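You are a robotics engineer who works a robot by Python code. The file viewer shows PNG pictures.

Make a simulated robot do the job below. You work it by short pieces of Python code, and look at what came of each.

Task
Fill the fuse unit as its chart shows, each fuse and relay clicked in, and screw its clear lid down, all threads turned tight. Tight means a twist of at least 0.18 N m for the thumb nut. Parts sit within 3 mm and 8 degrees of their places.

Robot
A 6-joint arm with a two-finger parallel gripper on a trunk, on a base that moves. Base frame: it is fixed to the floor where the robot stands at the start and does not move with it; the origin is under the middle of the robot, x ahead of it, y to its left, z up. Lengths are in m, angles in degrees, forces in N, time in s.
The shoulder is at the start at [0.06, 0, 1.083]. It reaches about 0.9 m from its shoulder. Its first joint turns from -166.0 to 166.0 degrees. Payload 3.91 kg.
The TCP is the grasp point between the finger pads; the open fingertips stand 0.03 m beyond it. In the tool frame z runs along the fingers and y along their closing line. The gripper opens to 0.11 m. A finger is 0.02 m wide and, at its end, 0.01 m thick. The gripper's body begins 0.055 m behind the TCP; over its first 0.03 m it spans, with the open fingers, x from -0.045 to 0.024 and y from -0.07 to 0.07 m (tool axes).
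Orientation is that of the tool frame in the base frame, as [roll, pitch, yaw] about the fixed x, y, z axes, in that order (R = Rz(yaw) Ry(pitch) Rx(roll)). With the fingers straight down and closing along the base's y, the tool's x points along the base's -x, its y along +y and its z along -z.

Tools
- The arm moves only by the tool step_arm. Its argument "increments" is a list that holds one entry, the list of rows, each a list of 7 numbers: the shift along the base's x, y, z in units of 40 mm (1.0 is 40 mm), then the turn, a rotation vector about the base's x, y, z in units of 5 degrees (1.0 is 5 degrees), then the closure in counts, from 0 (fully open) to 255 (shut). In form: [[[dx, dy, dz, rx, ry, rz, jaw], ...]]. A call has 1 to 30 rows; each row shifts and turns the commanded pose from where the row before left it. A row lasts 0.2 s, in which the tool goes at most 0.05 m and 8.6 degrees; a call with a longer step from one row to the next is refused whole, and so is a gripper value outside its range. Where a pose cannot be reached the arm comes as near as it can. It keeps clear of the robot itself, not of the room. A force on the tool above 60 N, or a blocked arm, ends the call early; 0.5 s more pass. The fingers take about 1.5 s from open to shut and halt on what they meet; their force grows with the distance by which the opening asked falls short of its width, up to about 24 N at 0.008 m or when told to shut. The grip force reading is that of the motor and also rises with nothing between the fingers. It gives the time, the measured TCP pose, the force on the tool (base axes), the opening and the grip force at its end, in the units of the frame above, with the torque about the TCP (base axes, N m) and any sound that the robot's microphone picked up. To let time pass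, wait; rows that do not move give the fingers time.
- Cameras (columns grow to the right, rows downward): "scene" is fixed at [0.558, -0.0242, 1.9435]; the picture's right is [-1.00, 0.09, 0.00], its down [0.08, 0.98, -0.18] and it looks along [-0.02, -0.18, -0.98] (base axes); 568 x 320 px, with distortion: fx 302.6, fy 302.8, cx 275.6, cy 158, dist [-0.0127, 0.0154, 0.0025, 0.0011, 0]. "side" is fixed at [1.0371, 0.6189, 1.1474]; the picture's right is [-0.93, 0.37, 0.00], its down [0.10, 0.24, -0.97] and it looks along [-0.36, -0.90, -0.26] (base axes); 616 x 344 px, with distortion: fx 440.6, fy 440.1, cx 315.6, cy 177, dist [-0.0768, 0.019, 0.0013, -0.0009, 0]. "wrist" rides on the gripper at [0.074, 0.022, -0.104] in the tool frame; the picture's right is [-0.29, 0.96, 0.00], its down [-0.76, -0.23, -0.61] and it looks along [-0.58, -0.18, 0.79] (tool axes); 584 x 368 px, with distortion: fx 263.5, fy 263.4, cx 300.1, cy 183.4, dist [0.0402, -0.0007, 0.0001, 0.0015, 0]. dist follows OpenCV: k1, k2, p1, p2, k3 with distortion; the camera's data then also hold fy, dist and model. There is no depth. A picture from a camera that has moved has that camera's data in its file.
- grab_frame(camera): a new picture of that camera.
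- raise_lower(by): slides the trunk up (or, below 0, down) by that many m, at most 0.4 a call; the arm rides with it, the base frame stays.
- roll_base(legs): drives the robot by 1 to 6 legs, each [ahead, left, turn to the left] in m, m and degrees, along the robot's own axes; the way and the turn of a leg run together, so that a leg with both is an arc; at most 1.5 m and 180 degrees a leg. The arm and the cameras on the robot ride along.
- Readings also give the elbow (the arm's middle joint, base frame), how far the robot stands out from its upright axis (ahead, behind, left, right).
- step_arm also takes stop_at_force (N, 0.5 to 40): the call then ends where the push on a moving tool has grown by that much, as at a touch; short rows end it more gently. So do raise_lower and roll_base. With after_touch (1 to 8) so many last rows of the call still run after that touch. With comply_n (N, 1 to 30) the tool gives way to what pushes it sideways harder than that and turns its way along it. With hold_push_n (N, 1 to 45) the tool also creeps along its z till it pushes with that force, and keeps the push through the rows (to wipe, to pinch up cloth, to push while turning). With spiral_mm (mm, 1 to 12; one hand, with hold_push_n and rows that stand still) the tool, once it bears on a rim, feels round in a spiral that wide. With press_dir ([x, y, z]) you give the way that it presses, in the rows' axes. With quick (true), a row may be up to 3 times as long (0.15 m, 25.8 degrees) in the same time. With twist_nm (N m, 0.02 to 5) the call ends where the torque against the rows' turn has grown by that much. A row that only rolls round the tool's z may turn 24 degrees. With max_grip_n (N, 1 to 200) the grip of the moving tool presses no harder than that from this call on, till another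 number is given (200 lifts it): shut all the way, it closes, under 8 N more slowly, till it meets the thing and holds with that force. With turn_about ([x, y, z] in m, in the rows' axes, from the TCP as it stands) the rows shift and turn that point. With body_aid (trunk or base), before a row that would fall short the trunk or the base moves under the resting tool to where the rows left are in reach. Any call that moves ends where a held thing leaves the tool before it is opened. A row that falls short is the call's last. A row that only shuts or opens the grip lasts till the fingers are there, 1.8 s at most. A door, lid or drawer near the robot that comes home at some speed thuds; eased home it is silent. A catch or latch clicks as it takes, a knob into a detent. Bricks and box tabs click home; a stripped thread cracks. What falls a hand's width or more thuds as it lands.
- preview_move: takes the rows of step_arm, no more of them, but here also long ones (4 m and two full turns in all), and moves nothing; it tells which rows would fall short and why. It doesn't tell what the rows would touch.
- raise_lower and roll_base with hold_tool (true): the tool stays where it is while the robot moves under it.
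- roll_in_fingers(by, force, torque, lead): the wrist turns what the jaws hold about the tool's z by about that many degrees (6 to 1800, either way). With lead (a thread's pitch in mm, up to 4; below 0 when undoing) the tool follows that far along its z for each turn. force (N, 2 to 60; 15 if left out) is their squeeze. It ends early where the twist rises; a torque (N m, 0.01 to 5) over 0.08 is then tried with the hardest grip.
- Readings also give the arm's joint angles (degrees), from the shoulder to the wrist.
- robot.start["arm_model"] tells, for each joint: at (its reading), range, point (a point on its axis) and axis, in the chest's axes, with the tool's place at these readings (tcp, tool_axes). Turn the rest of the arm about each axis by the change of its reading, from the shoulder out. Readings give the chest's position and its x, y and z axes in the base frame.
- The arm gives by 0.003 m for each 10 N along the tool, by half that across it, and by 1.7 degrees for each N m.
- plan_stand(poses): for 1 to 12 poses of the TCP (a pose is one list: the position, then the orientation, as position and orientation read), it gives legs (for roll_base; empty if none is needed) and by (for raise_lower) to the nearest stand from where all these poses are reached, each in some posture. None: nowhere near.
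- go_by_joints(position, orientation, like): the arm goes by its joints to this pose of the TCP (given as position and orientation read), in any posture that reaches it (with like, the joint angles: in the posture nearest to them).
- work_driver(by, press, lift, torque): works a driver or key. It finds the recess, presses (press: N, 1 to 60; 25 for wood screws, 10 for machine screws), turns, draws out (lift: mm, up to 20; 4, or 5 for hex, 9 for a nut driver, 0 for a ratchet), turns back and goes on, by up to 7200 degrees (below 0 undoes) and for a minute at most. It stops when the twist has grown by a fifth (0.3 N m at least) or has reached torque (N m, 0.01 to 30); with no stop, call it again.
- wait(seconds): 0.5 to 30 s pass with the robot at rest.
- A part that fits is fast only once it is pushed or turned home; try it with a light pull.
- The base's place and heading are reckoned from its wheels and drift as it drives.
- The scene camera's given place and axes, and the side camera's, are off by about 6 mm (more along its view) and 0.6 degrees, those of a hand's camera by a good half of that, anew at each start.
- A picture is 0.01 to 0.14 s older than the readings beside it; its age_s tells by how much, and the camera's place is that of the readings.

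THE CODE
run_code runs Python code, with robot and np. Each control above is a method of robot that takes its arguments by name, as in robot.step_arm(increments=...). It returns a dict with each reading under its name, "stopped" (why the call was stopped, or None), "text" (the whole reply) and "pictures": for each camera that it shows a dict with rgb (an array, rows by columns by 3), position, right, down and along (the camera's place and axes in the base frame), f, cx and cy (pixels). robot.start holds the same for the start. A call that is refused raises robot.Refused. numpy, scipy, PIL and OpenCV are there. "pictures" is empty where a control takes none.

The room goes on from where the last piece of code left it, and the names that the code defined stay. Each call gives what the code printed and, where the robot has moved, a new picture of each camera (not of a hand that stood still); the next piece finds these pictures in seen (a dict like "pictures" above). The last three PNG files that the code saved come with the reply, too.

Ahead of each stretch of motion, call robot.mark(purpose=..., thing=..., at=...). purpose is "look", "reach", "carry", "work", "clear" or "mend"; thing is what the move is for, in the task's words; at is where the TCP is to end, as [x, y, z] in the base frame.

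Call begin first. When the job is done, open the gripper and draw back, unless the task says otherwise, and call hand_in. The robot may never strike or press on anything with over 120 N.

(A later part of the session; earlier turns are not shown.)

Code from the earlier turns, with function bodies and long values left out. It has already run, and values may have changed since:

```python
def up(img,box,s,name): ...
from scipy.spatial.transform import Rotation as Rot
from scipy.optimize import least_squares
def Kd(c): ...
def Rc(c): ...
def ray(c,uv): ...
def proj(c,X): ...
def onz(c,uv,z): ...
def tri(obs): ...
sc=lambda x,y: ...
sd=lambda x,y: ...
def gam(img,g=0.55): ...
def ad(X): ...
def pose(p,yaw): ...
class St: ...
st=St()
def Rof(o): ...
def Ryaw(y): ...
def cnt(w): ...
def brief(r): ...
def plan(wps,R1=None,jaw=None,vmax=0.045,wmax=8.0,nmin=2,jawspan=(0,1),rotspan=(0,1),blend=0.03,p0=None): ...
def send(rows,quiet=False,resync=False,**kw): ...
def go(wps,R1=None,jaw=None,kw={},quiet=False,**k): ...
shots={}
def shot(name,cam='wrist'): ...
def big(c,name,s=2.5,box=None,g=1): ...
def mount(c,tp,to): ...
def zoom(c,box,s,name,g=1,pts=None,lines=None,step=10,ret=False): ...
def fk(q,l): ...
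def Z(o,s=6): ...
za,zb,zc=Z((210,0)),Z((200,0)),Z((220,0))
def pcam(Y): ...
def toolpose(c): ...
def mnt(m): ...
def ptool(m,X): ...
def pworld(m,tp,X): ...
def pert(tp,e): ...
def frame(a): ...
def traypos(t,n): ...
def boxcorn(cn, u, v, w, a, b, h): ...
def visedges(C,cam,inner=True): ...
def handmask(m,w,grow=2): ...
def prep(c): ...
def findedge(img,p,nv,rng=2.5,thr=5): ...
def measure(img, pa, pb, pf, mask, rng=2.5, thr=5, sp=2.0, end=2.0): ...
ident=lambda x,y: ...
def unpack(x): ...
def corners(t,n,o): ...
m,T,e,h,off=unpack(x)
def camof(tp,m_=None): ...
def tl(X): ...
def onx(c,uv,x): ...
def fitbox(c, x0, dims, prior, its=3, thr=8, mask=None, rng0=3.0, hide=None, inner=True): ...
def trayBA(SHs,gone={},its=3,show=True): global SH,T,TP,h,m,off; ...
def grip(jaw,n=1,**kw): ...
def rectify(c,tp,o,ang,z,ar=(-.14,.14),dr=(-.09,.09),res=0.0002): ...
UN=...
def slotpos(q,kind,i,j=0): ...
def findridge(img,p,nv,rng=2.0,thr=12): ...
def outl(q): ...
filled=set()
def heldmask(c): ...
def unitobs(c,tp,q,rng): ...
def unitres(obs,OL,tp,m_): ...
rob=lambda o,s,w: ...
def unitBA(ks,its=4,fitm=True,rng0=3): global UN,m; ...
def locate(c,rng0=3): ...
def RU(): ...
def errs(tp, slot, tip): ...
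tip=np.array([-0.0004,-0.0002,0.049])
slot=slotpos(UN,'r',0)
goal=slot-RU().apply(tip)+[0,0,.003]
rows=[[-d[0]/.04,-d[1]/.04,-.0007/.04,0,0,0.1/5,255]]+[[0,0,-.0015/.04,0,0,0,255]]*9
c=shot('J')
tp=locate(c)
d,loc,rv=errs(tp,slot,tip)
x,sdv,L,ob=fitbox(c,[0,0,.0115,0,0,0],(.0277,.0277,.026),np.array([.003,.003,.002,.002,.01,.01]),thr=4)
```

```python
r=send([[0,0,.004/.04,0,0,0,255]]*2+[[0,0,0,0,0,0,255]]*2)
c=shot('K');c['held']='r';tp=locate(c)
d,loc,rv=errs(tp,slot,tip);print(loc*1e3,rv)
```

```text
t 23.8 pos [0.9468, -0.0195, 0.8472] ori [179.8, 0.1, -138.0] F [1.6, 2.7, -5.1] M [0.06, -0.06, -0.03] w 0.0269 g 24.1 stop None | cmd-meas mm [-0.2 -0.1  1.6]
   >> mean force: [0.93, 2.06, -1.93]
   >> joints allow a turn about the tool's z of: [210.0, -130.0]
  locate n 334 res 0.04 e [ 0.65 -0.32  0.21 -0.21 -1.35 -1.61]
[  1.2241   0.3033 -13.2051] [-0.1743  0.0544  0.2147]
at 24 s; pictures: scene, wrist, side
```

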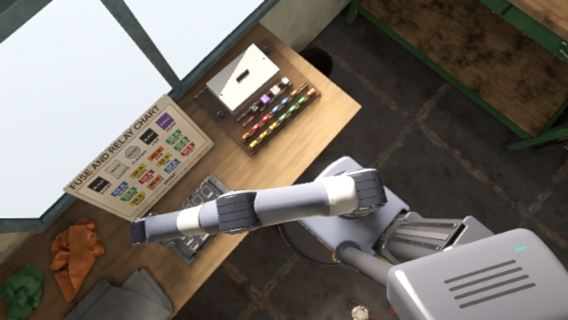

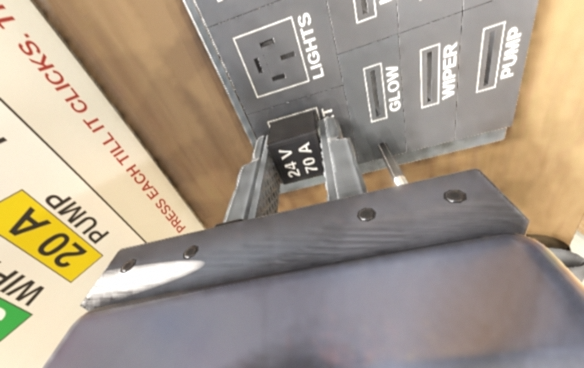

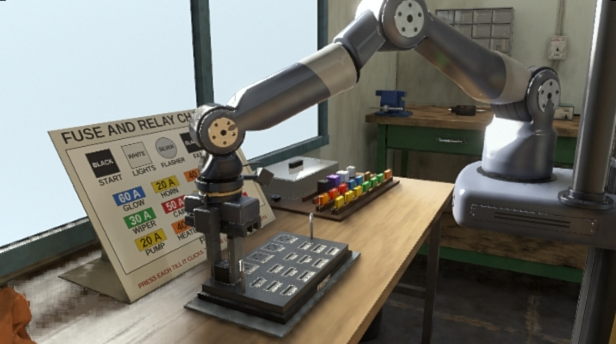

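```python
def plan2(wps,R1=None,jaw=None,v0=0.008,v1=0.005,k0=0.55,k1=0.42,vmax=0.048,blend=0.04,jawspan=(0.2,0.8),rotspan=(0.15,0.85),wmax=8.0):
    pts=[np.array(st.p)]+[np.array(w,float) for w in wps];Q=[pts[0]]
    bl=np.broadcast_to(blend,(max(len(pts)-2,1),))
    for i in range(1,len(pts)-1):
        a,b,c=pts[i-1],pts[i],pts[i+1];la,lc=np.linalg.norm(b-a),np.linalg.norm(c-b)
        ka=min(bl[i-1],la*(0.5 if i>1 else .9));kc=min(bl[i-1]*2,lc*0.5) if i<len(pts)-2 else min(bl[i-1],lc*.9)
        if i==len(pts)-2 and i>1: ka=min(bl[i-1]*2,la*.5)
        A=b+(a-b)/max(la,1e-9)*ka;C=b+(c-b)/max(lc,1e-9)*kc
        for t in np.linspace(0,1,16): Q.append((1-t)**2*A+2*t*(1-t)*b+t*t*C)
    Q.append(pts[-1]);Q=np.array(Q)
    s=np.r_[0,np.cumsum(np.linalg.norm(np.diff(Q,axis=0),axis=1))];L=s[-1]
    ss=np.linspace(0,L,600);v=np.minimum(vmax,np.minimum(np.sqrt(v0**2+2*k0*0.02*ss),np.sqrt(v1**2+2*k1*0.015*(L-ss))))
    tt=np.r_[0,np.cumsum(np.diff(ss)/(v[1:]+v[:-1])*2)];n=int(np.ceil(tt[-1]))
    R0=st.R;R1=R0 if R1 is None else R1;rv=(R1*R0.inv()).as_rotvec(degrees=True)
    while True:
        f=np.interp(np.linspace(0,tt[-1],n+1),tt,ss)/L
        fr=np.clip((f-rotspan[0])/(rotspan[1]-rotspan[0]),0,1)
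        if np.diff(fr).max()*np.linalg.norm(rv)<=wmax: break
        n+=1
    X=np.array([np.interp(f*L,s,Q[:,k]) for k in range(3)]).T
    j1=st.jaw if jaw is None else jaw;fj=np.clip((f-jawspan[0])/(jawspan[1]-jawspan[0]),0,1)
    return [[float(x) for x in list((X[i+1]-X[i])/0.04)+list(rv*(fr[i+1]-fr[i])/5)+[st.jaw+(j1-st.jaw)*fj[i+1]]] for i in range(n)]
def fly(wps,R1=None,jaw=None,kw={},**k):
    rows=plan2(wps,R1,jaw,**k);assert len(rows)<=30,len(rows)
    return send(rows,**kw)
def above(p,z): return np.array([p[0],p[1],z])
robot.mark(purpose='clear',thing='black relay',at=above(st.p,0.91).tolist())
r=grip(cnt(0.042))
c=shot('L');c['filled']=[('r',0,0)];tp=locate(c);filled.add(('r',0,0))
xs=(slot-tp[0])@tp[1];print('slot in tool',xs*1e3)
for a_,h_ in ((.0277,.026),(.0277,.025),(.0274,.025),(.028,.025)):
    x,sdv,L,ob=fitbox(c,[xs[0],xs[1],xs[2]-h_,0,0,0],(a_,a_,h_),np.array([.003,.003,.0001,.002,.002,.01]),thr=4);print(a_,h_,x*1e3)
zoom(c,(240,70,380,210),6,'a.png',g=.7,lines=L,pts=ob)
YT=180+np.degrees(T['ang'])
g=traypos(T,'white');g[2]=0.8377
robot.mark(purpose='reach',thing='white relay',at=g.tolist())
r=fly([above(st.p,0.925),above(g,0.92),g],Ryaw(YT),blend=0.04)
c=shot('M');print(toolpose(c)[0]-g)
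x,sdv,L,ob=fitbox(c,[0,0,.0108,0,0,0],(.0277,.0277,.025),np.array([.003,.003,.0003,.002,.002,.01]),thr=4);print(x*1e3)
zoom(c,(240,70,380,210),6,'b.png',lines=L,pts=ob)
```

```text
t 25.5 pos [0.9477, -0.0178, 0.8466] ori [179.8, 0.1, -138.0] F [-0.5, 0.4, -0.4] M [-0.04, 0.0, 0.03] w 0.0418 g 0.1 stop None | cmd-meas mm [-1.1 -1.8  2.2]
   >> mean force: [-0.14, 0.22, -0.05]
   >> joints allow a turn about the tool's z of: [210.0, -130.0]
  locate n 330 res 0.04 e [ 0.13 -0.54  0.46 -0.11 -0.9  -0.52]
slot in tool [ 1.7544 -0.5448 36.028 ]
0.0277 0.026 [ 1.8086 -0.544  10.0839 -0.0015  1.4326 -0.7925]
0.0277 0.025 [ 1.2595 -0.663  11.0357  0.5092  1.6747 -1.8542]
0.0274 0.025 [ 1.2171 -0.5876 10.9997  0.837   0.6754 -1.7366]
0.028 0.025 [ 1.5239 -0.7633 11.0179  0.1279  1.5168 -1.5399]
t 30.9 pos [0.5185, -0.5084, 0.8389] ori [-179.5, -0.2, -141.6] F [0.0, 0.5, 0.0] M [-0.03, -0.03, -0.01] w 0.0418 g 0.1 stop None | cmd-meas mm [ 0.3 -1.1 -1.2]
   >> joints allow a turn about the tool's z of: [270.0, -70.0]
[-0.0008  0.001   0.0012]
[ 1.0489 -0.1892 10.4933 -1.51   -1.3455 15.5135]
at 31 s; pictures: scene, wrist, side, a.png, b.png
```

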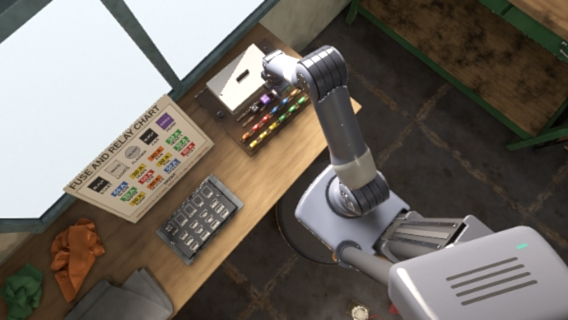

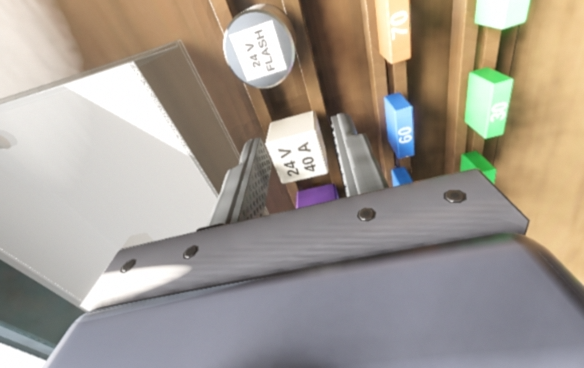

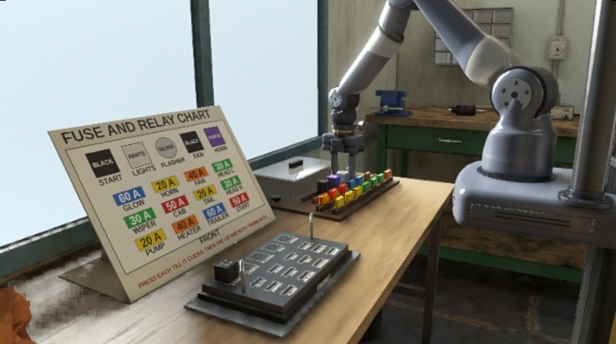

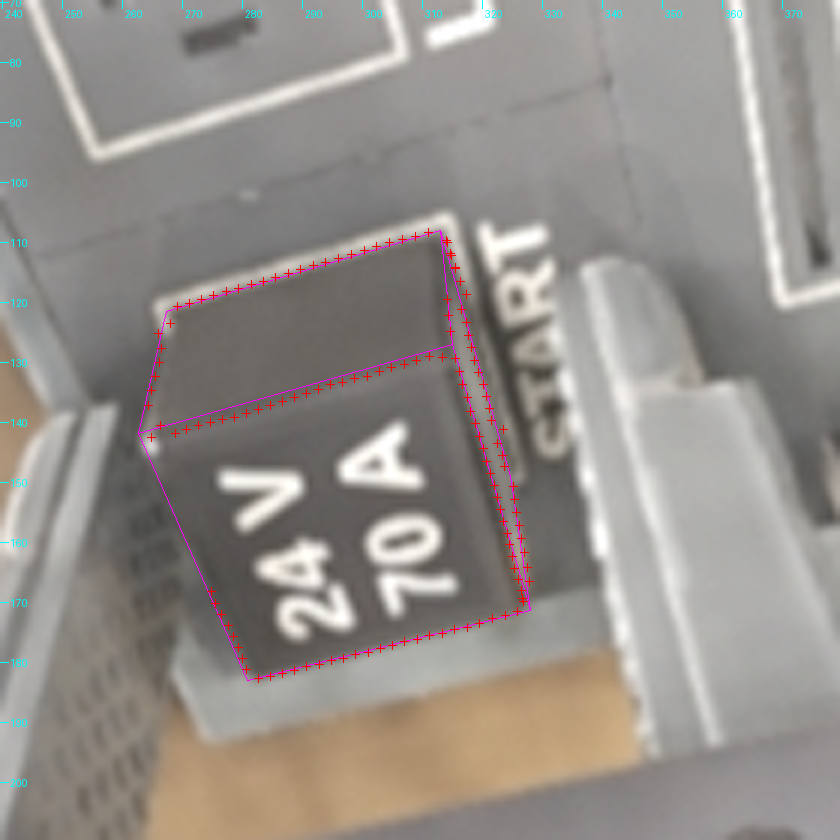

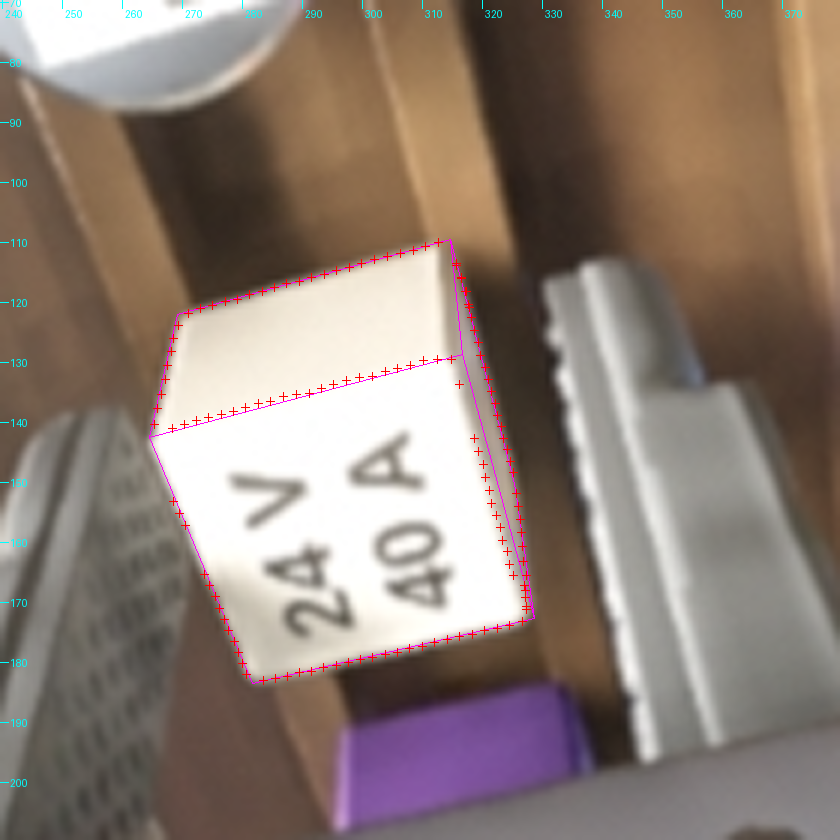

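```python
ZB=0.8015   # underside of the bodies in the tray
DIM={'r':(.0277,.0277,.026),'f':(.0290,.0088,.0213)}
PIN={'r':.0115,'f':.0127}
def heldfit(c,kind,zb,x0=0.0,save=None,zs=.0002):
    d=DIM[kind]
    x,sdv,L,ob=fitbox(c,[x0,0,zb-d[2],0,0,0],d,np.array([.003,.0005,zs,.002,.006,.006]),thr=4,inner=(kind=='f'),rng0=3.5)
    R=Rot.from_rotvec(x[3:]).as_matrix();tip=x[:3]+R@[0,0,d[2]+PIN[kind]*0.5];tip[2]=x[2]+d[2]+PIN[kind]
    print('  held',np.round(x*1e3,2),'tip',np.round(tip*1e3,2),'n',len(ob))
    if save: zoom(c,(240,70,380,210),6,save,g=.8,lines=L,pts=ob)
    return x,tip
class Job: pass
J=Job();bias=np.zeros(3)
def carry(name,thing,s_,hov=.005,zsafe=.925):
    J.name,J.thing,J.s,J.kind=name,thing,s_,s_[0];J.slot=slotpos(UN,*s_)
    J.zb=toolpose(shots['g_'+name])[0][2]-ZB
    r=grip(255)
    c=shot('c_'+name);J.x,J.tip=heldfit(c,J.kind,J.zb)
    goal=J.slot-RU().apply(J.tip)+[0,0,hov]
    robot.mark(purpose='carry',thing=thing,at=goal.tolist())
    # steer by the measured pose so that command offsets do not pile up
    fly([above(st.p,zsafe),above(goal+bias,zsafe),goal+bias],RU(),blend=0.035)
    return check()
def check(save='a.png'):
    c=shot('h_'+J.name);c['held']=J.kind;c['filled']=list(filled);J.tp=locate(c)
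    if J.name!='silver': J.x,J.tip=heldfit(c,J.kind,J.zb,J.x[0],save)
    J.d,J.loc,J.rv=errs(J.tp,J.slot,J.tip);print('  tip off slot mm',np.round(J.loc*1e3,2),'turn',np.round(J.rv,2))
shots['g_white']=shots['M']
carry('white','white relay',('r',1,0))
```

```text
t 31.4 pos [0.5187, -0.5083, 0.8387] ori [-179.7, -0.2, -142.0] F [-0.8, 0.5, 0.5] M [0.02, 0.02, 0.03] w 0.0269 g 24.2 stop None | cmd-meas mm [ 0.1 -1.2 -1. ]
   >> mean force: [-0.42, 0.42, 0.15]
   >> joints allow a turn about the tool's z of: [270.0, -70.0]
  held [ 0.19  0.01 11.29 -0.08  3.11  0.98] tip [ 0.29  0.01 48.79] n 45
t 35.9 pos [0.9146, -0.0483, 0.8635] ori [-179.8, -0.3, -137.7] F [-0.2, -0.4, -0.6] M [0.01, 0.0, 0.01] w 0.0269 g 24.4 stop None | cmd-meas mm [-1.4 -1.1  1.8]
   >> joints allow a turn about the tool's z of: [210.0, -130.0]
  locate n 458 res 0.06 e [ 0.35 -0.53 -0.13  0.23 -2.32 -0.68]
  held [ 0.17  0.   11.27 -0.06  3.87  0.47] tip [ 0.29  0.01 48.77] n 45
  tip off slot mm [1.07 0.36 3.97] turn [ 0.29 -0.01 -0.14]
at 36 s; pictures: scene, wrist, side, a.png
```

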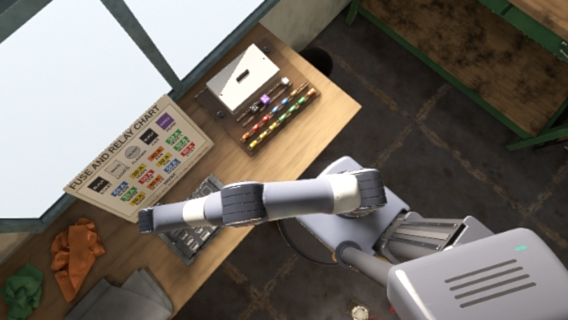

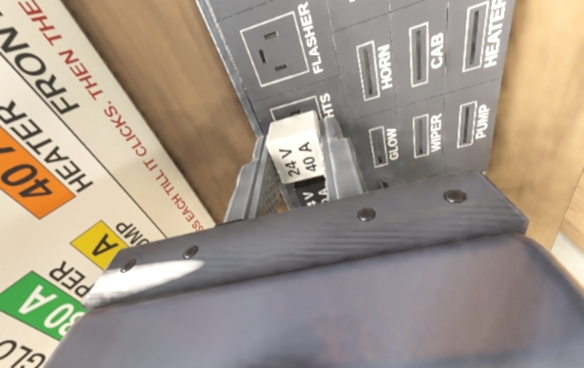

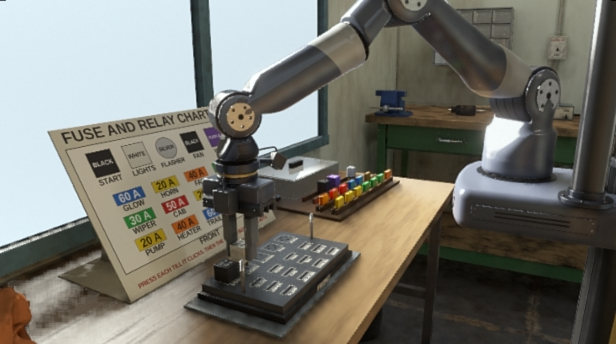

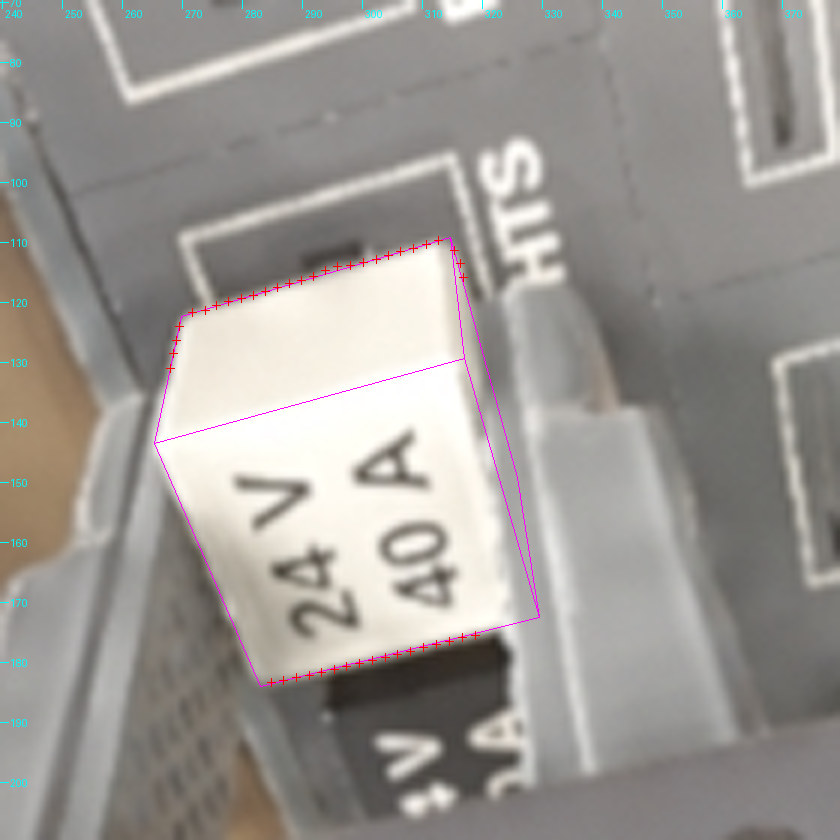

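```python
def row(d=(0,0,0),rv=(0,0,0),jaw=None): return [float(v)/.04 for v in d]+[float(v)/5 for v in rv]+[float(st.jaw if jaw is None else jaw)]
def send2(rows,**kw):
    # like send, but after a force stop only the travel along the rows is given up
    p0=st.p.copy();R0=st.R
    Rend=R0
    for q in rows: Rend=Rot.from_rotvec(np.array(q[3:6])*5,degrees=True)*Rend
    pend=p0+np.array(rows)[:,:3].sum(0)*.04
    r=send(rows,**kw)
    if r['stopped']: st.R=Rend;st.p=np.array([pend[0],pend[1],r['position'][2]])
    return r
def state(tag):
    c=shot(tag+J.name);c['held']=J.kind;c['filled']=list(filled);J.tp=locate(c)
    J.d,J.loc,J.rv=errs(J.tp,J.slot,J.tip);print('  tip off slot mm',np.round(J.loc*1e3,2),'turn',np.round(J.rv,2));return c
def enter(depth=.005,force=6):
    robot.mark(purpose='work',thing=J.thing,at=(J.slot+[0,0,J.zb]).tolist())
    dl=J.slot-RU().apply(J.tip)-J.tp[0];dl[2]=0
    first=min(.0015,max(J.loc[2]-.003,0));tot=J.loc[2]-first+depth;n=int(np.ceil(tot/.002))
    rows=[row(dl+[0,0,-first],J.rv*0.8)]+[row((0,0,-tot/n))]*n
    r=send2(rows,stop_at_force=force);state('e_')
    return J.loc[2]<-0.003
def press(over=.008,pull=.002):
    rest=J.loc[2]+PIN[J.kind]     # travel left to home
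    zhome=st.p[2]-rest if not st.r['stopped'] else st.r['position'][2]-rest
    zhome=J.tp[0][2]-rest
    tot=st.p[2]-(zhome-over);n=int(np.ceil(tot/.003))
    r=send2([row((0,0,-tot/n))]*n+[row()],stop_at_force=30)
    J.heard='snap' in r['text'] or 'click' in r['text'];J.F=r['wrist_force'][2]
    c=state('p_');J.seat=J.loc[2]+PIN[J.kind]
    print('  heard',J.heard,'body over the top mm',round(J.seat*1e3,2))
    return J.heard
def pull(up_=.0018):
    z0=st.r['position'][2];tot=z0+up_-st.p[2];l0=J.loc[2]
    r=send2([row((0,0,tot/2))]*2+[row()]*2);state('u_')
    ok=abs(J.loc[2]-l0)<.0007;print('  holds',ok,'rise mm',round((J.loc[2]-l0)*1e3,2),'Fz',r['wrist_force'][2]);return ok
if enter():
    if press(): pull()
```

```text
t 37.2 pos [0.9134, -0.0485, 0.8572] ori [-179.9, -0.4, -137.7] F [-0.5, -1.2, 2.1] M [-0.08, 0.0, 0.0] w 0.0269 g 24.6 stop None | cmd-meas mm [-1.3 -1.6 -0.8]
   >> joints allow a turn about the tool's z of: [210.0, -130.0]
  locate n 449 res 0.06 e [-0.02 -0.44 -0.84  0.17 -1.87 -0.05]
  tip off slot mm [ 0.29  0.15 -3.86] turn [ 0.36 -0.12 -0.1 ]
t 38.8 pos [0.9145, -0.0498, 0.8477] ori [-179.8, -0.3, -137.7] F [-3.8, -1.8, 17.0] M [-0.03, 0.21, 0.01] w 0.0269 g 23.6 stop None | cmd-meas mm [-2.4 -0.3 -6.9]
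   >> joints allow a turn about the tool's z of: [210.0, -130.0]
   >> heard: snap
  locate n 464 res 0.06 e [-0.4  -0.1   0.05  0.55 -1.23  0.41]
  tip off slot mm [  0.28   0.16 -11.8 ] turn [ 0.37 -0.04 -0.1 ]
  heard True body over the top mm -0.3
t 39.7 pos [0.9145, -0.0498, 0.8477] ori [-179.8, -0.4, -137.7] F [-0.6, -3.8, 0.6] M [-0.04, 0.03, -0.01] w 0.0269 g 24.4 stop None | cmd-meas mm [-2.4 -0.3  1.8]
   >> mean force: [-0.8, -3.35, 1.26]
   >> joints allow a turn about the tool's z of: [210.0, -130.0]
  locate n 464 res 0.06 e [-0.39 -0.08  0.08  0.64 -1.51  0.33]
  tip off slot mm [  0.27   0.15 -11.77] turn [ 0.4  -0.08 -0.09]
  holds True rise mm 0.03 Fz 0.6
at 40 s; pictures: scene, wrist, side
```

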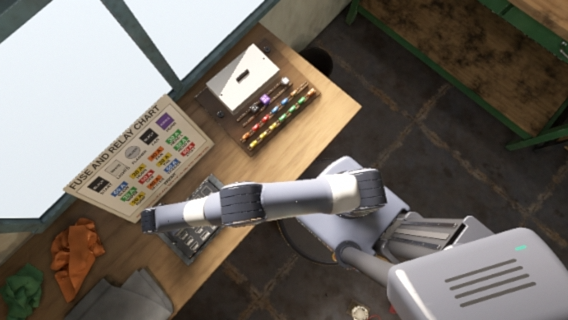

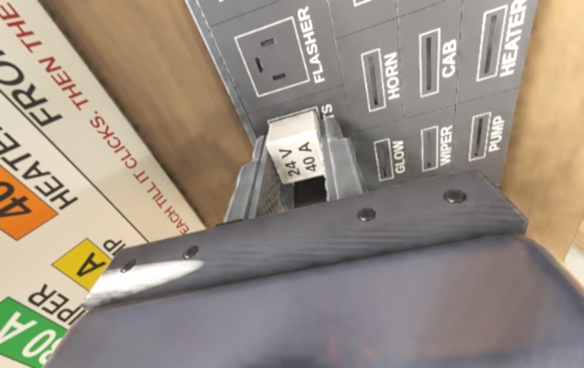

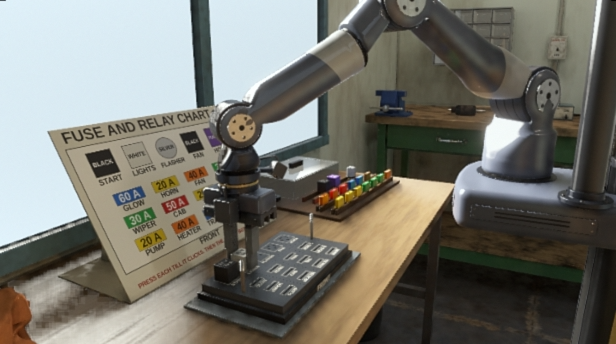

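```python
l0=J.loc[2];r=send2([row((0,0,.002))]+[row()]*2);state('u_');print('rise',(J.loc[2]-l0)*1e3)
trayBA('ABCDM',its=2)
m_tray2=m.copy()
zoom(shots['M'],(205,0,315,100),10,'a.png')
```

```text
t 40.4 pos [0.9145, -0.0498, 0.8477] ori [-179.8, -0.4, -137.7] F [1.3, -3.1, -2.9] M [0.0, 0.01, -0.01] w 0.0269 g 23.7 stop None | cmd-meas mm [-2.4 -0.3  3.8]
   >> mean force: [0.16, -3.08, -3.31]
   >> joints allow a turn about the tool's z of: [210.0, -130.0]
  locate n 464 res 0.05 e [-0.4  -0.07  0.08  0.55 -1.58  0.34]
  tip off slot mm [  0.27   0.14 -11.77] turn [ 0.41 -0.07 -0.09]
rise 0.005502888257513661
2344 0.41930077610190636 [-2.2252  0.7254 -6.5275] [-0.3465  0.0757  0.0211] [0.5197 0.3378 1.2562] [0.0993 0.0994 0.0972]
{'x': (0.6497, 0.0007), 'y': (-0.4078, 0.0004), 'ang': (0.6587, 0.0021), 'rp': (0.0553, 0.0002), 'rz': (0.8264, 0.0014), 'ma': (0.0432, 0.0004), 'md': (-0.0573, 0.0002), 'fa': (0.0432, 0.0004), 'fd': (-0.1007, 0.0003), 'fp': (0.0513, 0.0001), 'fz': (0.8215, 0.0014), 'rw': (0.028, 0.0001), 'fl': (0.029, 0.0001), 'fw': (0.0087, 0.0), 'rh': (0.0259, 0.0002), 'fh': (0.0213, 0.0001)} 37.74002391553957
[[-0.031   0.0975 -0.2677 -0.4722 -0.5656 -0.1973]
 [-0.0288  0.0574  0.5231  0.6272 -0.2628 -0.2559]
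 [ 0.0007  0.1273 -0.3598  1.2705  0.3228 -1.1322]
 [ 0.0171 -0.1085  0.3444 -1.3209  0.6165  1.0688]
 [ 0.0478 -0.1775 -0.2394 -0.9387  0.6822  0.5117]] [0.0097 0.0004 0.0007]
at 40 s; pictures: scene, wrist, side, a.png
```

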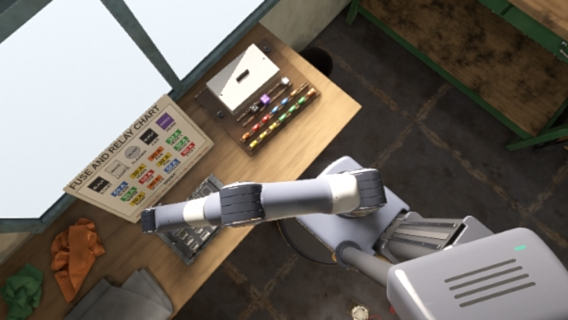

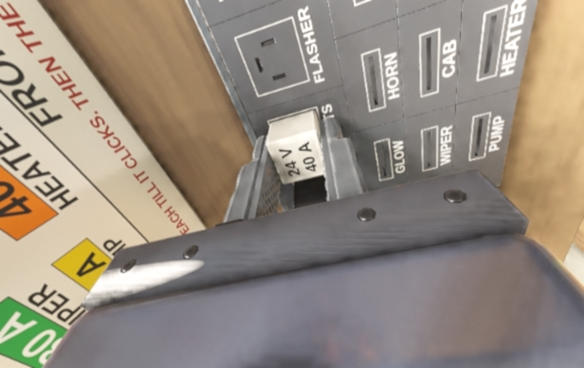

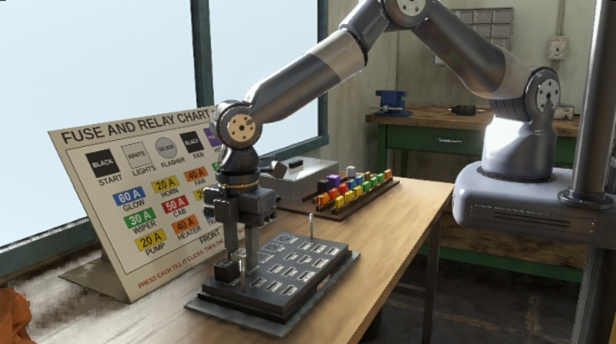

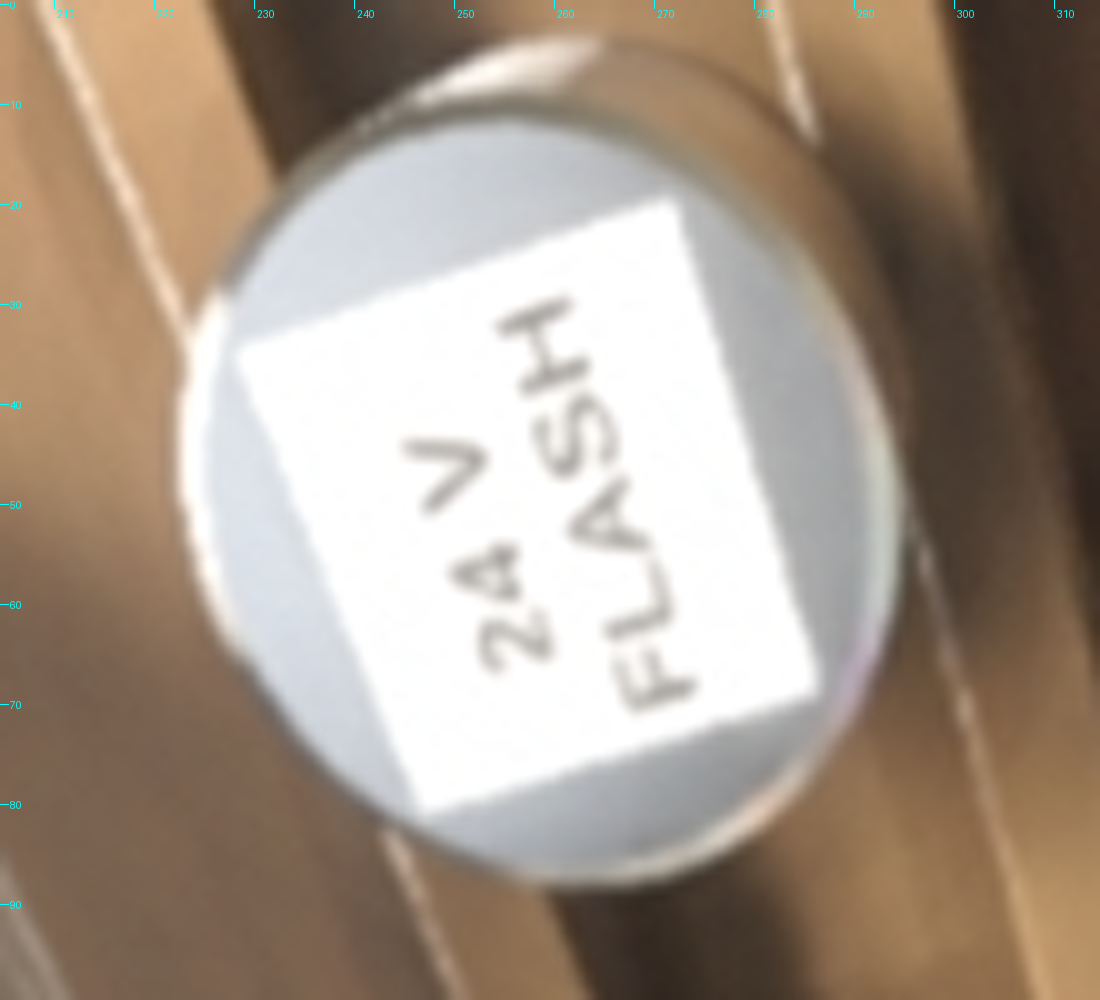

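```python
m_tray=m_tray2.copy()
unitBA(['F','G','H','L','h_white','u_white'],its=3,rng0=2)
zm=Z((205,0),10);cM=camof(shots['M']['pose']);cA=camof(shots['A']['pose'])
ut,vt=frame(T['ang']);ot=np.array([T['x'],T['y'],0])
labM=[zm(232,347),zm(675,196),zm(823,690),zm(424,818)];labA=[za(108,574),za(187,496),za(268,580),za(190,654)]
for a,b in zip(labM,labA): X,e_=tri([(cM,a),(cA,b)]);print(tl(X),e_)
for z in (.830,.8315,.833): print(z,[tl(onz(cM,a,z)) for a in labM])
print('rim',[tl(onz(cM,zm(*p),.830)) for p in [(178,450),(903,520),(600,887)]])
def release(w):
    robot.mark(purpose='clear',thing=J.thing,at=above(st.p,0.91).tolist())
    filled.add(J.s);grip(cnt(w))
def fetch(name,thing,w,zg,zs=0.92,zs2=0.905,offs=(0,0,0)):
    g=traypos(T,name)+offs;g[2]=zg
    robot.mark(purpose='reach',thing=thing,at=g.tolist())
    fly([above(st.p,zs),above(g,zs2),g],Ryaw(180+np.degrees(T['ang'])),cnt(w),blend=0.035)
    c=shot('g_'+name);print('  at grasp, off mm',np.round((toolpose(c)[0]-g)*1e3,2));return c
release(0.042)
c=fetch('silver','silver flasher relay',0.044,0.8377)
zoom(c,(240,70,380,210),7,'a.png')
```

```text
[(392, 0.08), (307, 0.06), (334, 0.05), (333, 0.03), (460, 0.05), (465, 0.04)] [-1.9479  0.6611 -6.3341] [-0.2297  0.0277 -0.0206]
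{'x': (0.8393, 0.0003), 'y': (-0.0351, 0.0003), 'z': (0.8114, 0.0008), 'ang': (0.7365, 0.0017), 'rp': (0.045, 0.0002), 'rd': (0.06, 0.0002), 'fp': (0.052, 0.0002), 'fq': (0.0281, 0.0001), 'ro': (0.0297, 0.0001), 'fa': (0.0307, 0.0001), 'fb': (0.0087, 0.0)} 42.19990873332155
[[ 0.3041  0.3054  0.6892  0.6556 -0.4316  0.6471]
 [-0.3876 -0.0061 -0.681   0.2294  0.0712 -0.8374]
 [ 0.0059  0.2487 -0.1146  0.276  -0.0941 -0.2509]
 [ 0.1181 -0.3436  0.3673  0.3103 -0.172   0.0458]
 [ 0.3684 -0.3352 -0.2251  0.0462 -0.7343 -0.2797]
 [-0.4045  0.127  -0.0353  0.432   0.0726  0.7479]]
[-0.2303  0.0079  0.835 ] [array([0.5, 0.8]), array([-0.3, -0.2])]
[-0.2296 -0.0086  0.8259] [array([0.2, 0.6]), array([-0.2, -0.2])]
[-0.2105 -0.0084  0.8238] [array([0. , 0.1]), array([-0., -0.])]
[-0.2113  0.0095  0.8298] [array([-0.,  1.]), array([-0.1, -0.4])]
0.83 [array([-0.2302,  0.0094,  0.83  ]), array([-0.2301, -0.0091,  0.83  ]), array([-0.2118, -0.0091,  0.83  ]), array([-0.2117,  0.0093,  0.83  ])]
0.8315 [array([-0.2303,  0.009 ,  0.8315]), array([-0.2302, -0.0093,  0.8315]), array([-0.2122, -0.0093,  0.8315]), array([-0.212 ,  0.0089,  0.8315])]
0.833 [array([-0.2304,  0.0086,  0.833 ]), array([-0.2303, -0.0095,  0.833 ]), array([-0.2125, -0.0095,  0.833 ]), array([-0.2124,  0.0085,  0.833 ])]
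rim [array([-0.2276,  0.0131,  0.83  ]), array([-0.2171, -0.0143,  0.83  ]), array([-0.2068,  0.0029,  0.83  ])]
t 42.0 pos [0.9121, -0.0497, 0.8498] ori [-179.9, -0.4, -137.7] F [-0.3, 0.6, 0.7] M [0.01, 0.01, 0.0] w 0.0419 g 0.1 stop None | cmd-meas mm [ 0.  -0.4  1.7]
   >> mean force: [-0.09, -0.06, 0.15]
   >> joints allow a turn about the tool's z of: [210.0, -130.0]
t 47.2 pos [0.4751, -0.5431, 0.8376] ori [-179.6, -0.2, -142.0] F [0.8, 0.6, 0.7] M [-0.01, -0.02, 0.0] w 0.0437 g 0.1 stop None | cmd-meas mm [-0.2  0.   0.1]
   >> joints allow a turn about the tool's z of: [280.0, -60.0]
  at grasp, off mm [ 0.07  0.26 -0.32]
at 47 s; pictures: scene, wrist, side, a.png
```

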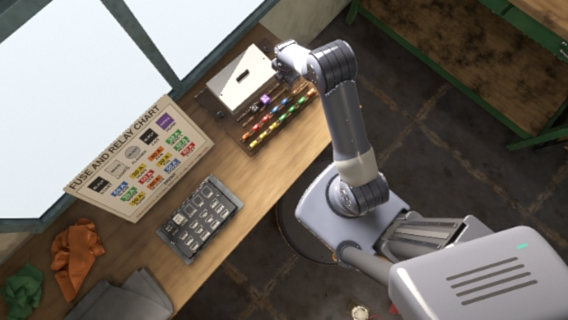

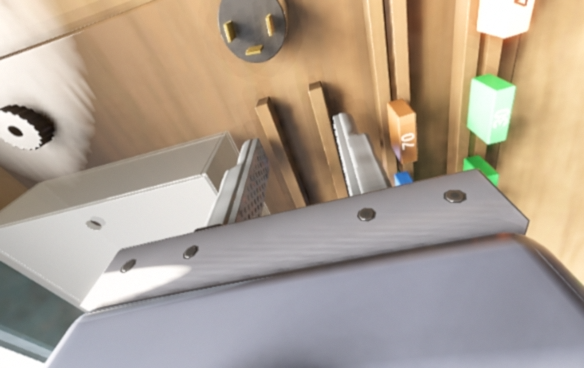

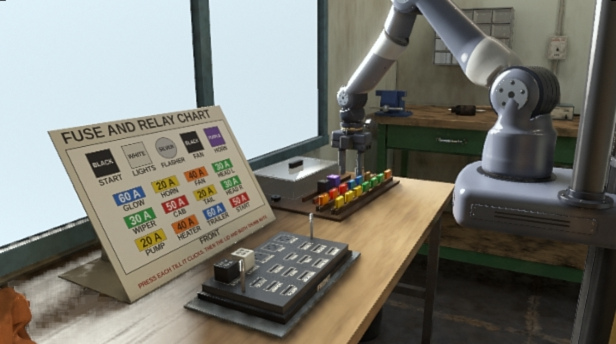

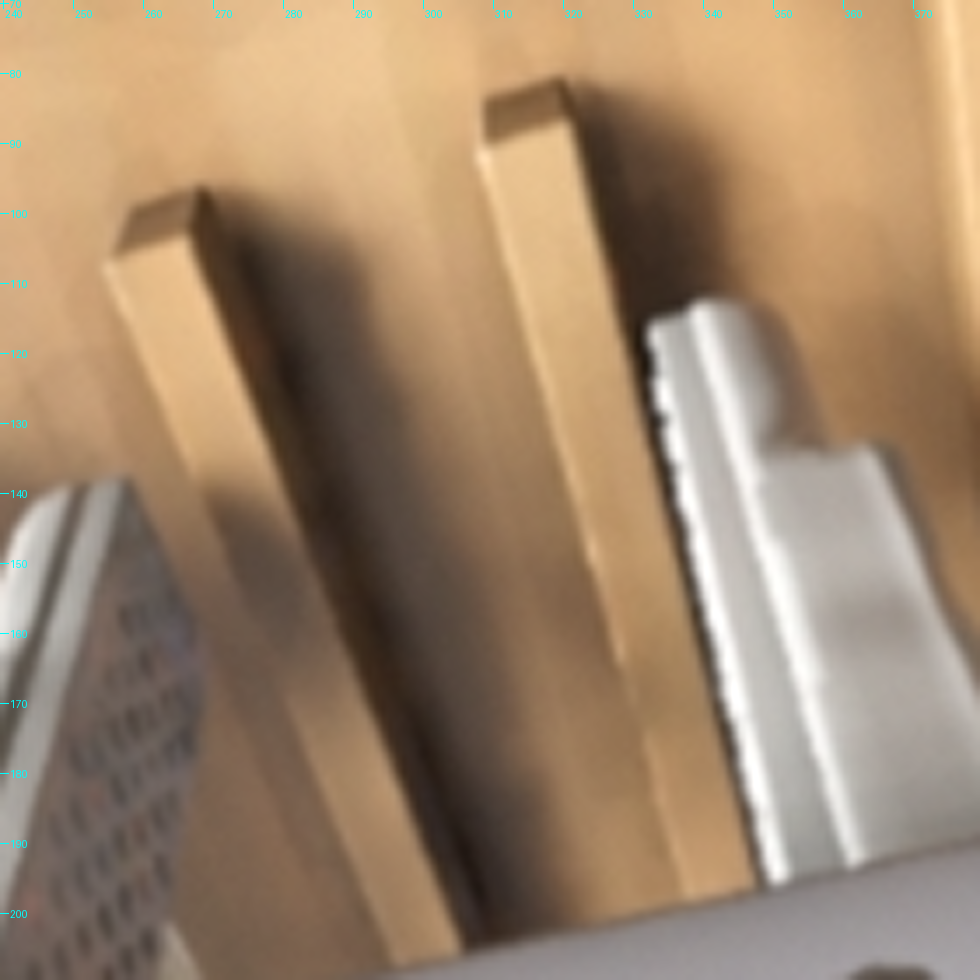

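```python
c=shots['g_silver'];tp=toolpose(c);cS=camof(tp)
zoom(c,(205,0,305,75),12,'a.png')
zoom(seen['scene'],(255,45,330,120),10,'b.png',g=.8)
z7=Z((240,70),7)
print('rail ends top',[tl(onz(cS,z7(*p),ZB)) for p in [(105,264),(190,232),(480,150),(572,120)]])
print('rail ends foot',[tl(onz(cS,z7(*p),.787)) for p in [(133,205),(205,185),(485,97),(567,75)]])
print(st.r['text'])
print('tray edge',[tl(onz(cS,np.array(p,float),.787)) for p in [(0,57),(170,2)]])
print('nutR',tl(onz(cS,np.array([15,128.]),.80)))
zoom(shots['h_white'],(230,0,340,100),9,'c.png')
```

```text
rail ends top [array([-0.2465,  0.0189,  0.8015]), array([-0.247 ,  0.0113,  0.8015]), array([-0.2466, -0.0129,  0.8015]), array([-0.2467, -0.0204,  0.8015])]
rail ends foot [array([-0.2461,  0.0186,  0.787 ]), array([-0.2459,  0.0119,  0.787 ]), array([-0.2461, -0.0135,  0.787 ]), array([-0.2459, -0.0205,  0.787 ])]
time_s: 47.2
position: [0.4751, -0.5431, 0.8376]
orientation: [-179.6, -0.2, -142.0]
wrist_force: [0.8, 0.6, 0.7]
moment: [-0.01, -0.02, 0.0]
width: 0.0437
grasp_force: 0.1
joint angles: [23.2, 56.7, 0.0, 79.8, 0.0, 42.9, -108.3]
elbow: [0.4053, -0.3423, 1.3097]
joints allow a turn about the tool's z of: [280.0, -60.0]
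trunk travel left (down, up): [-0.523, 0.067]
robot x, y, heading: [0.2673, -0.0284, -47.2]
stands out: [0.577, 0.296, 0.296, 0.296]
chest position: [0.2657, -0.0295, 1.0846]
chest axes: [[0.68, -0.7332, -0.001], [0.7332, 0.68, 0.0], [0.0006, -0.0007, 1.0]]
tray edge [array([-0.3056,  0.1455,  0.787 ]), array([-0.303 ,  0.0425,  0.787 ])]
nutR [-0.2729  0.1603  0.8   ]
at 47 s; pictures: a.png, b.png, c.png
```

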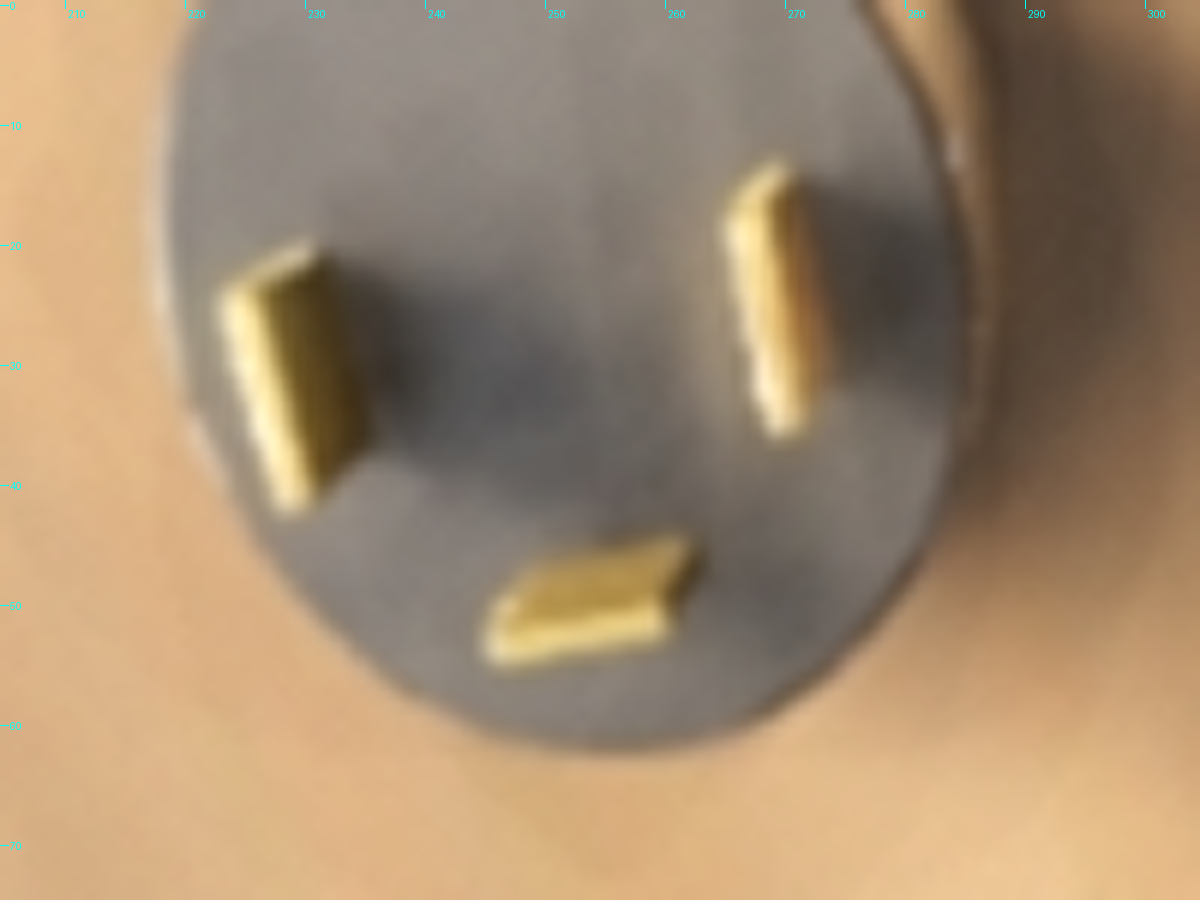

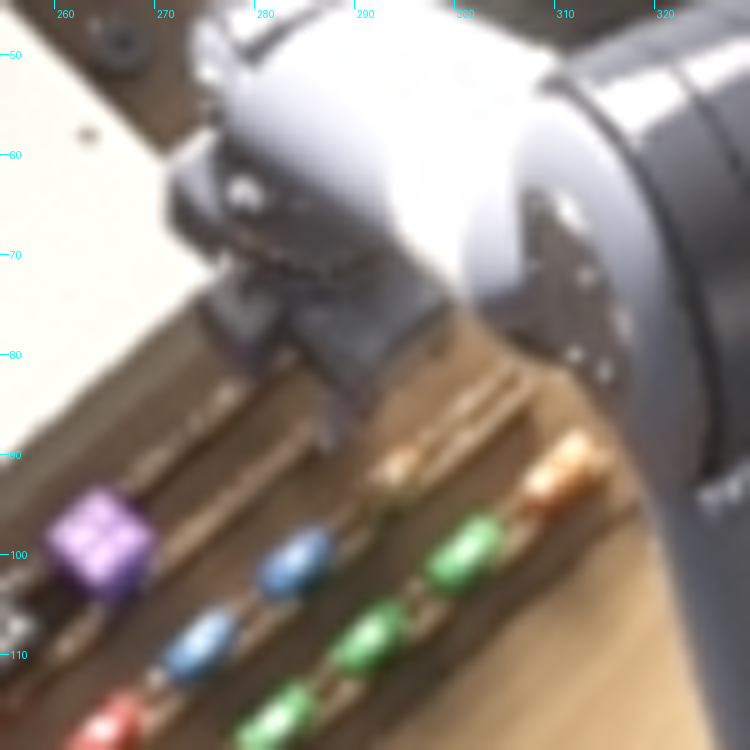

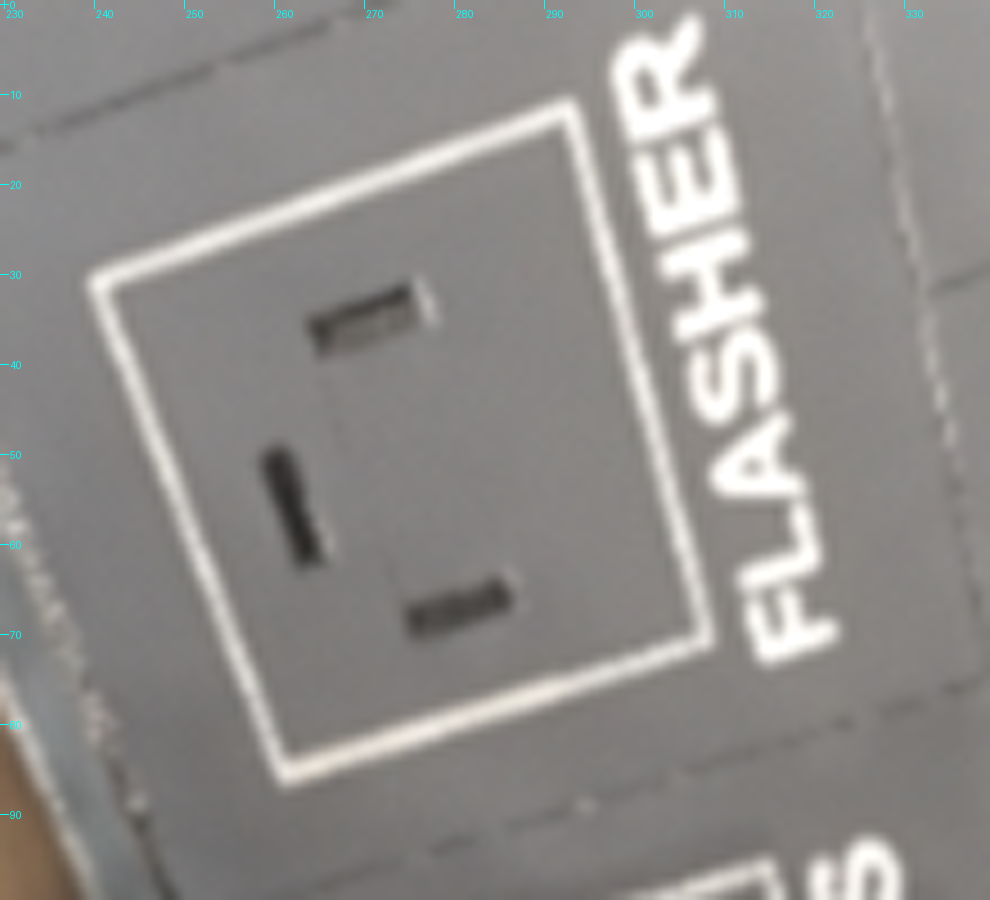

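```python
z12=Z((205,0),12)
rim=np.array([z12(*p) for p in [(190,10),(165,130),(165,280),(200,430),(280,580),(400,690),(600,755),(760,715),(880,610),(955,470),(972,320),(940,150),(870,15)]])
for z in (.815,.817,.819):
    Q=np.array([tl(p) for p in onz(cS,rim,z)])[:,:2]
    s=least_squares(lambda x:np.linalg.norm(Q-x[:2],axis=1)-x[2],[-.28,0,.014]);print(z,s.x,np.abs(s.fun).max())
pins=[[(238,290),(292,515)],[(742,210),(783,437)],[(483,650),(672,618)]]
for z in (.8265,.8285):
    Pp=np.array([[tl(onz(cS,z12(*p),z)) for p in q] for q in pins])[...,:2];print(z,Pp.mean(1),[np.degrees(np.arctan2(*(q[1]-q[0])[::-1])) for q in Pp],np.linalg.norm(Pp[0].mean(0)-Pp[1].mean(0)))
    dd=Pp[0].mean(0)-Pp[1].mean(0);print('b angle from u toward v',np.degrees(np.arctan2(-dd[0],dd[1])))
cH=camof(shots['h_white']['pose']);z9=Z((230,0),9);uu,vu=frame(UN['ang'])
for p in [(364,320),(293,507),(458,608)]:
    d=onz(cH,z9(*p),UN['z'])-slotpos(UN,'r',2);print('hole',d@uu,d@vu)
zoom(seen['side'],(325,70,400,195),8,'a.png',g=.8)
```

```text
0.815 [-0.2844  0.002   0.0145] 0.00023135311143469318
0.817 [-0.2845  0.0017  0.0142] 0.00021142394767103244
0.819 [-0.2846  0.0013  0.014 ] 0.00022898218442782628
0.8265 [[-0.2856  0.0105]
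 [-0.2831 -0.0062]
 [-0.2763  0.0032]] [np.float64(10.619655276155104), np.float64(9.019322431381644), np.float64(-82.3493490446405)] 0.016893563863199488
b angle from u toward v 8.681698091384211
0.8285 [[-0.2857  0.01  ]
 [-0.2832 -0.0065]
 [-0.2767  0.0028]] [np.float64(10.95406264339836), np.float64(9.162347045721734), np.float64(-82.23483398157457)] 0.01668831926827864
b angle from u toward v 8.615648184164119
hole -0.00843343512225957 0.00018705724448849555
hole -0.00019631512634065036 0.008103211109592981
hole 0.008335097922603445 0.000117679329200607
at 47 s; pictures: a.png
```

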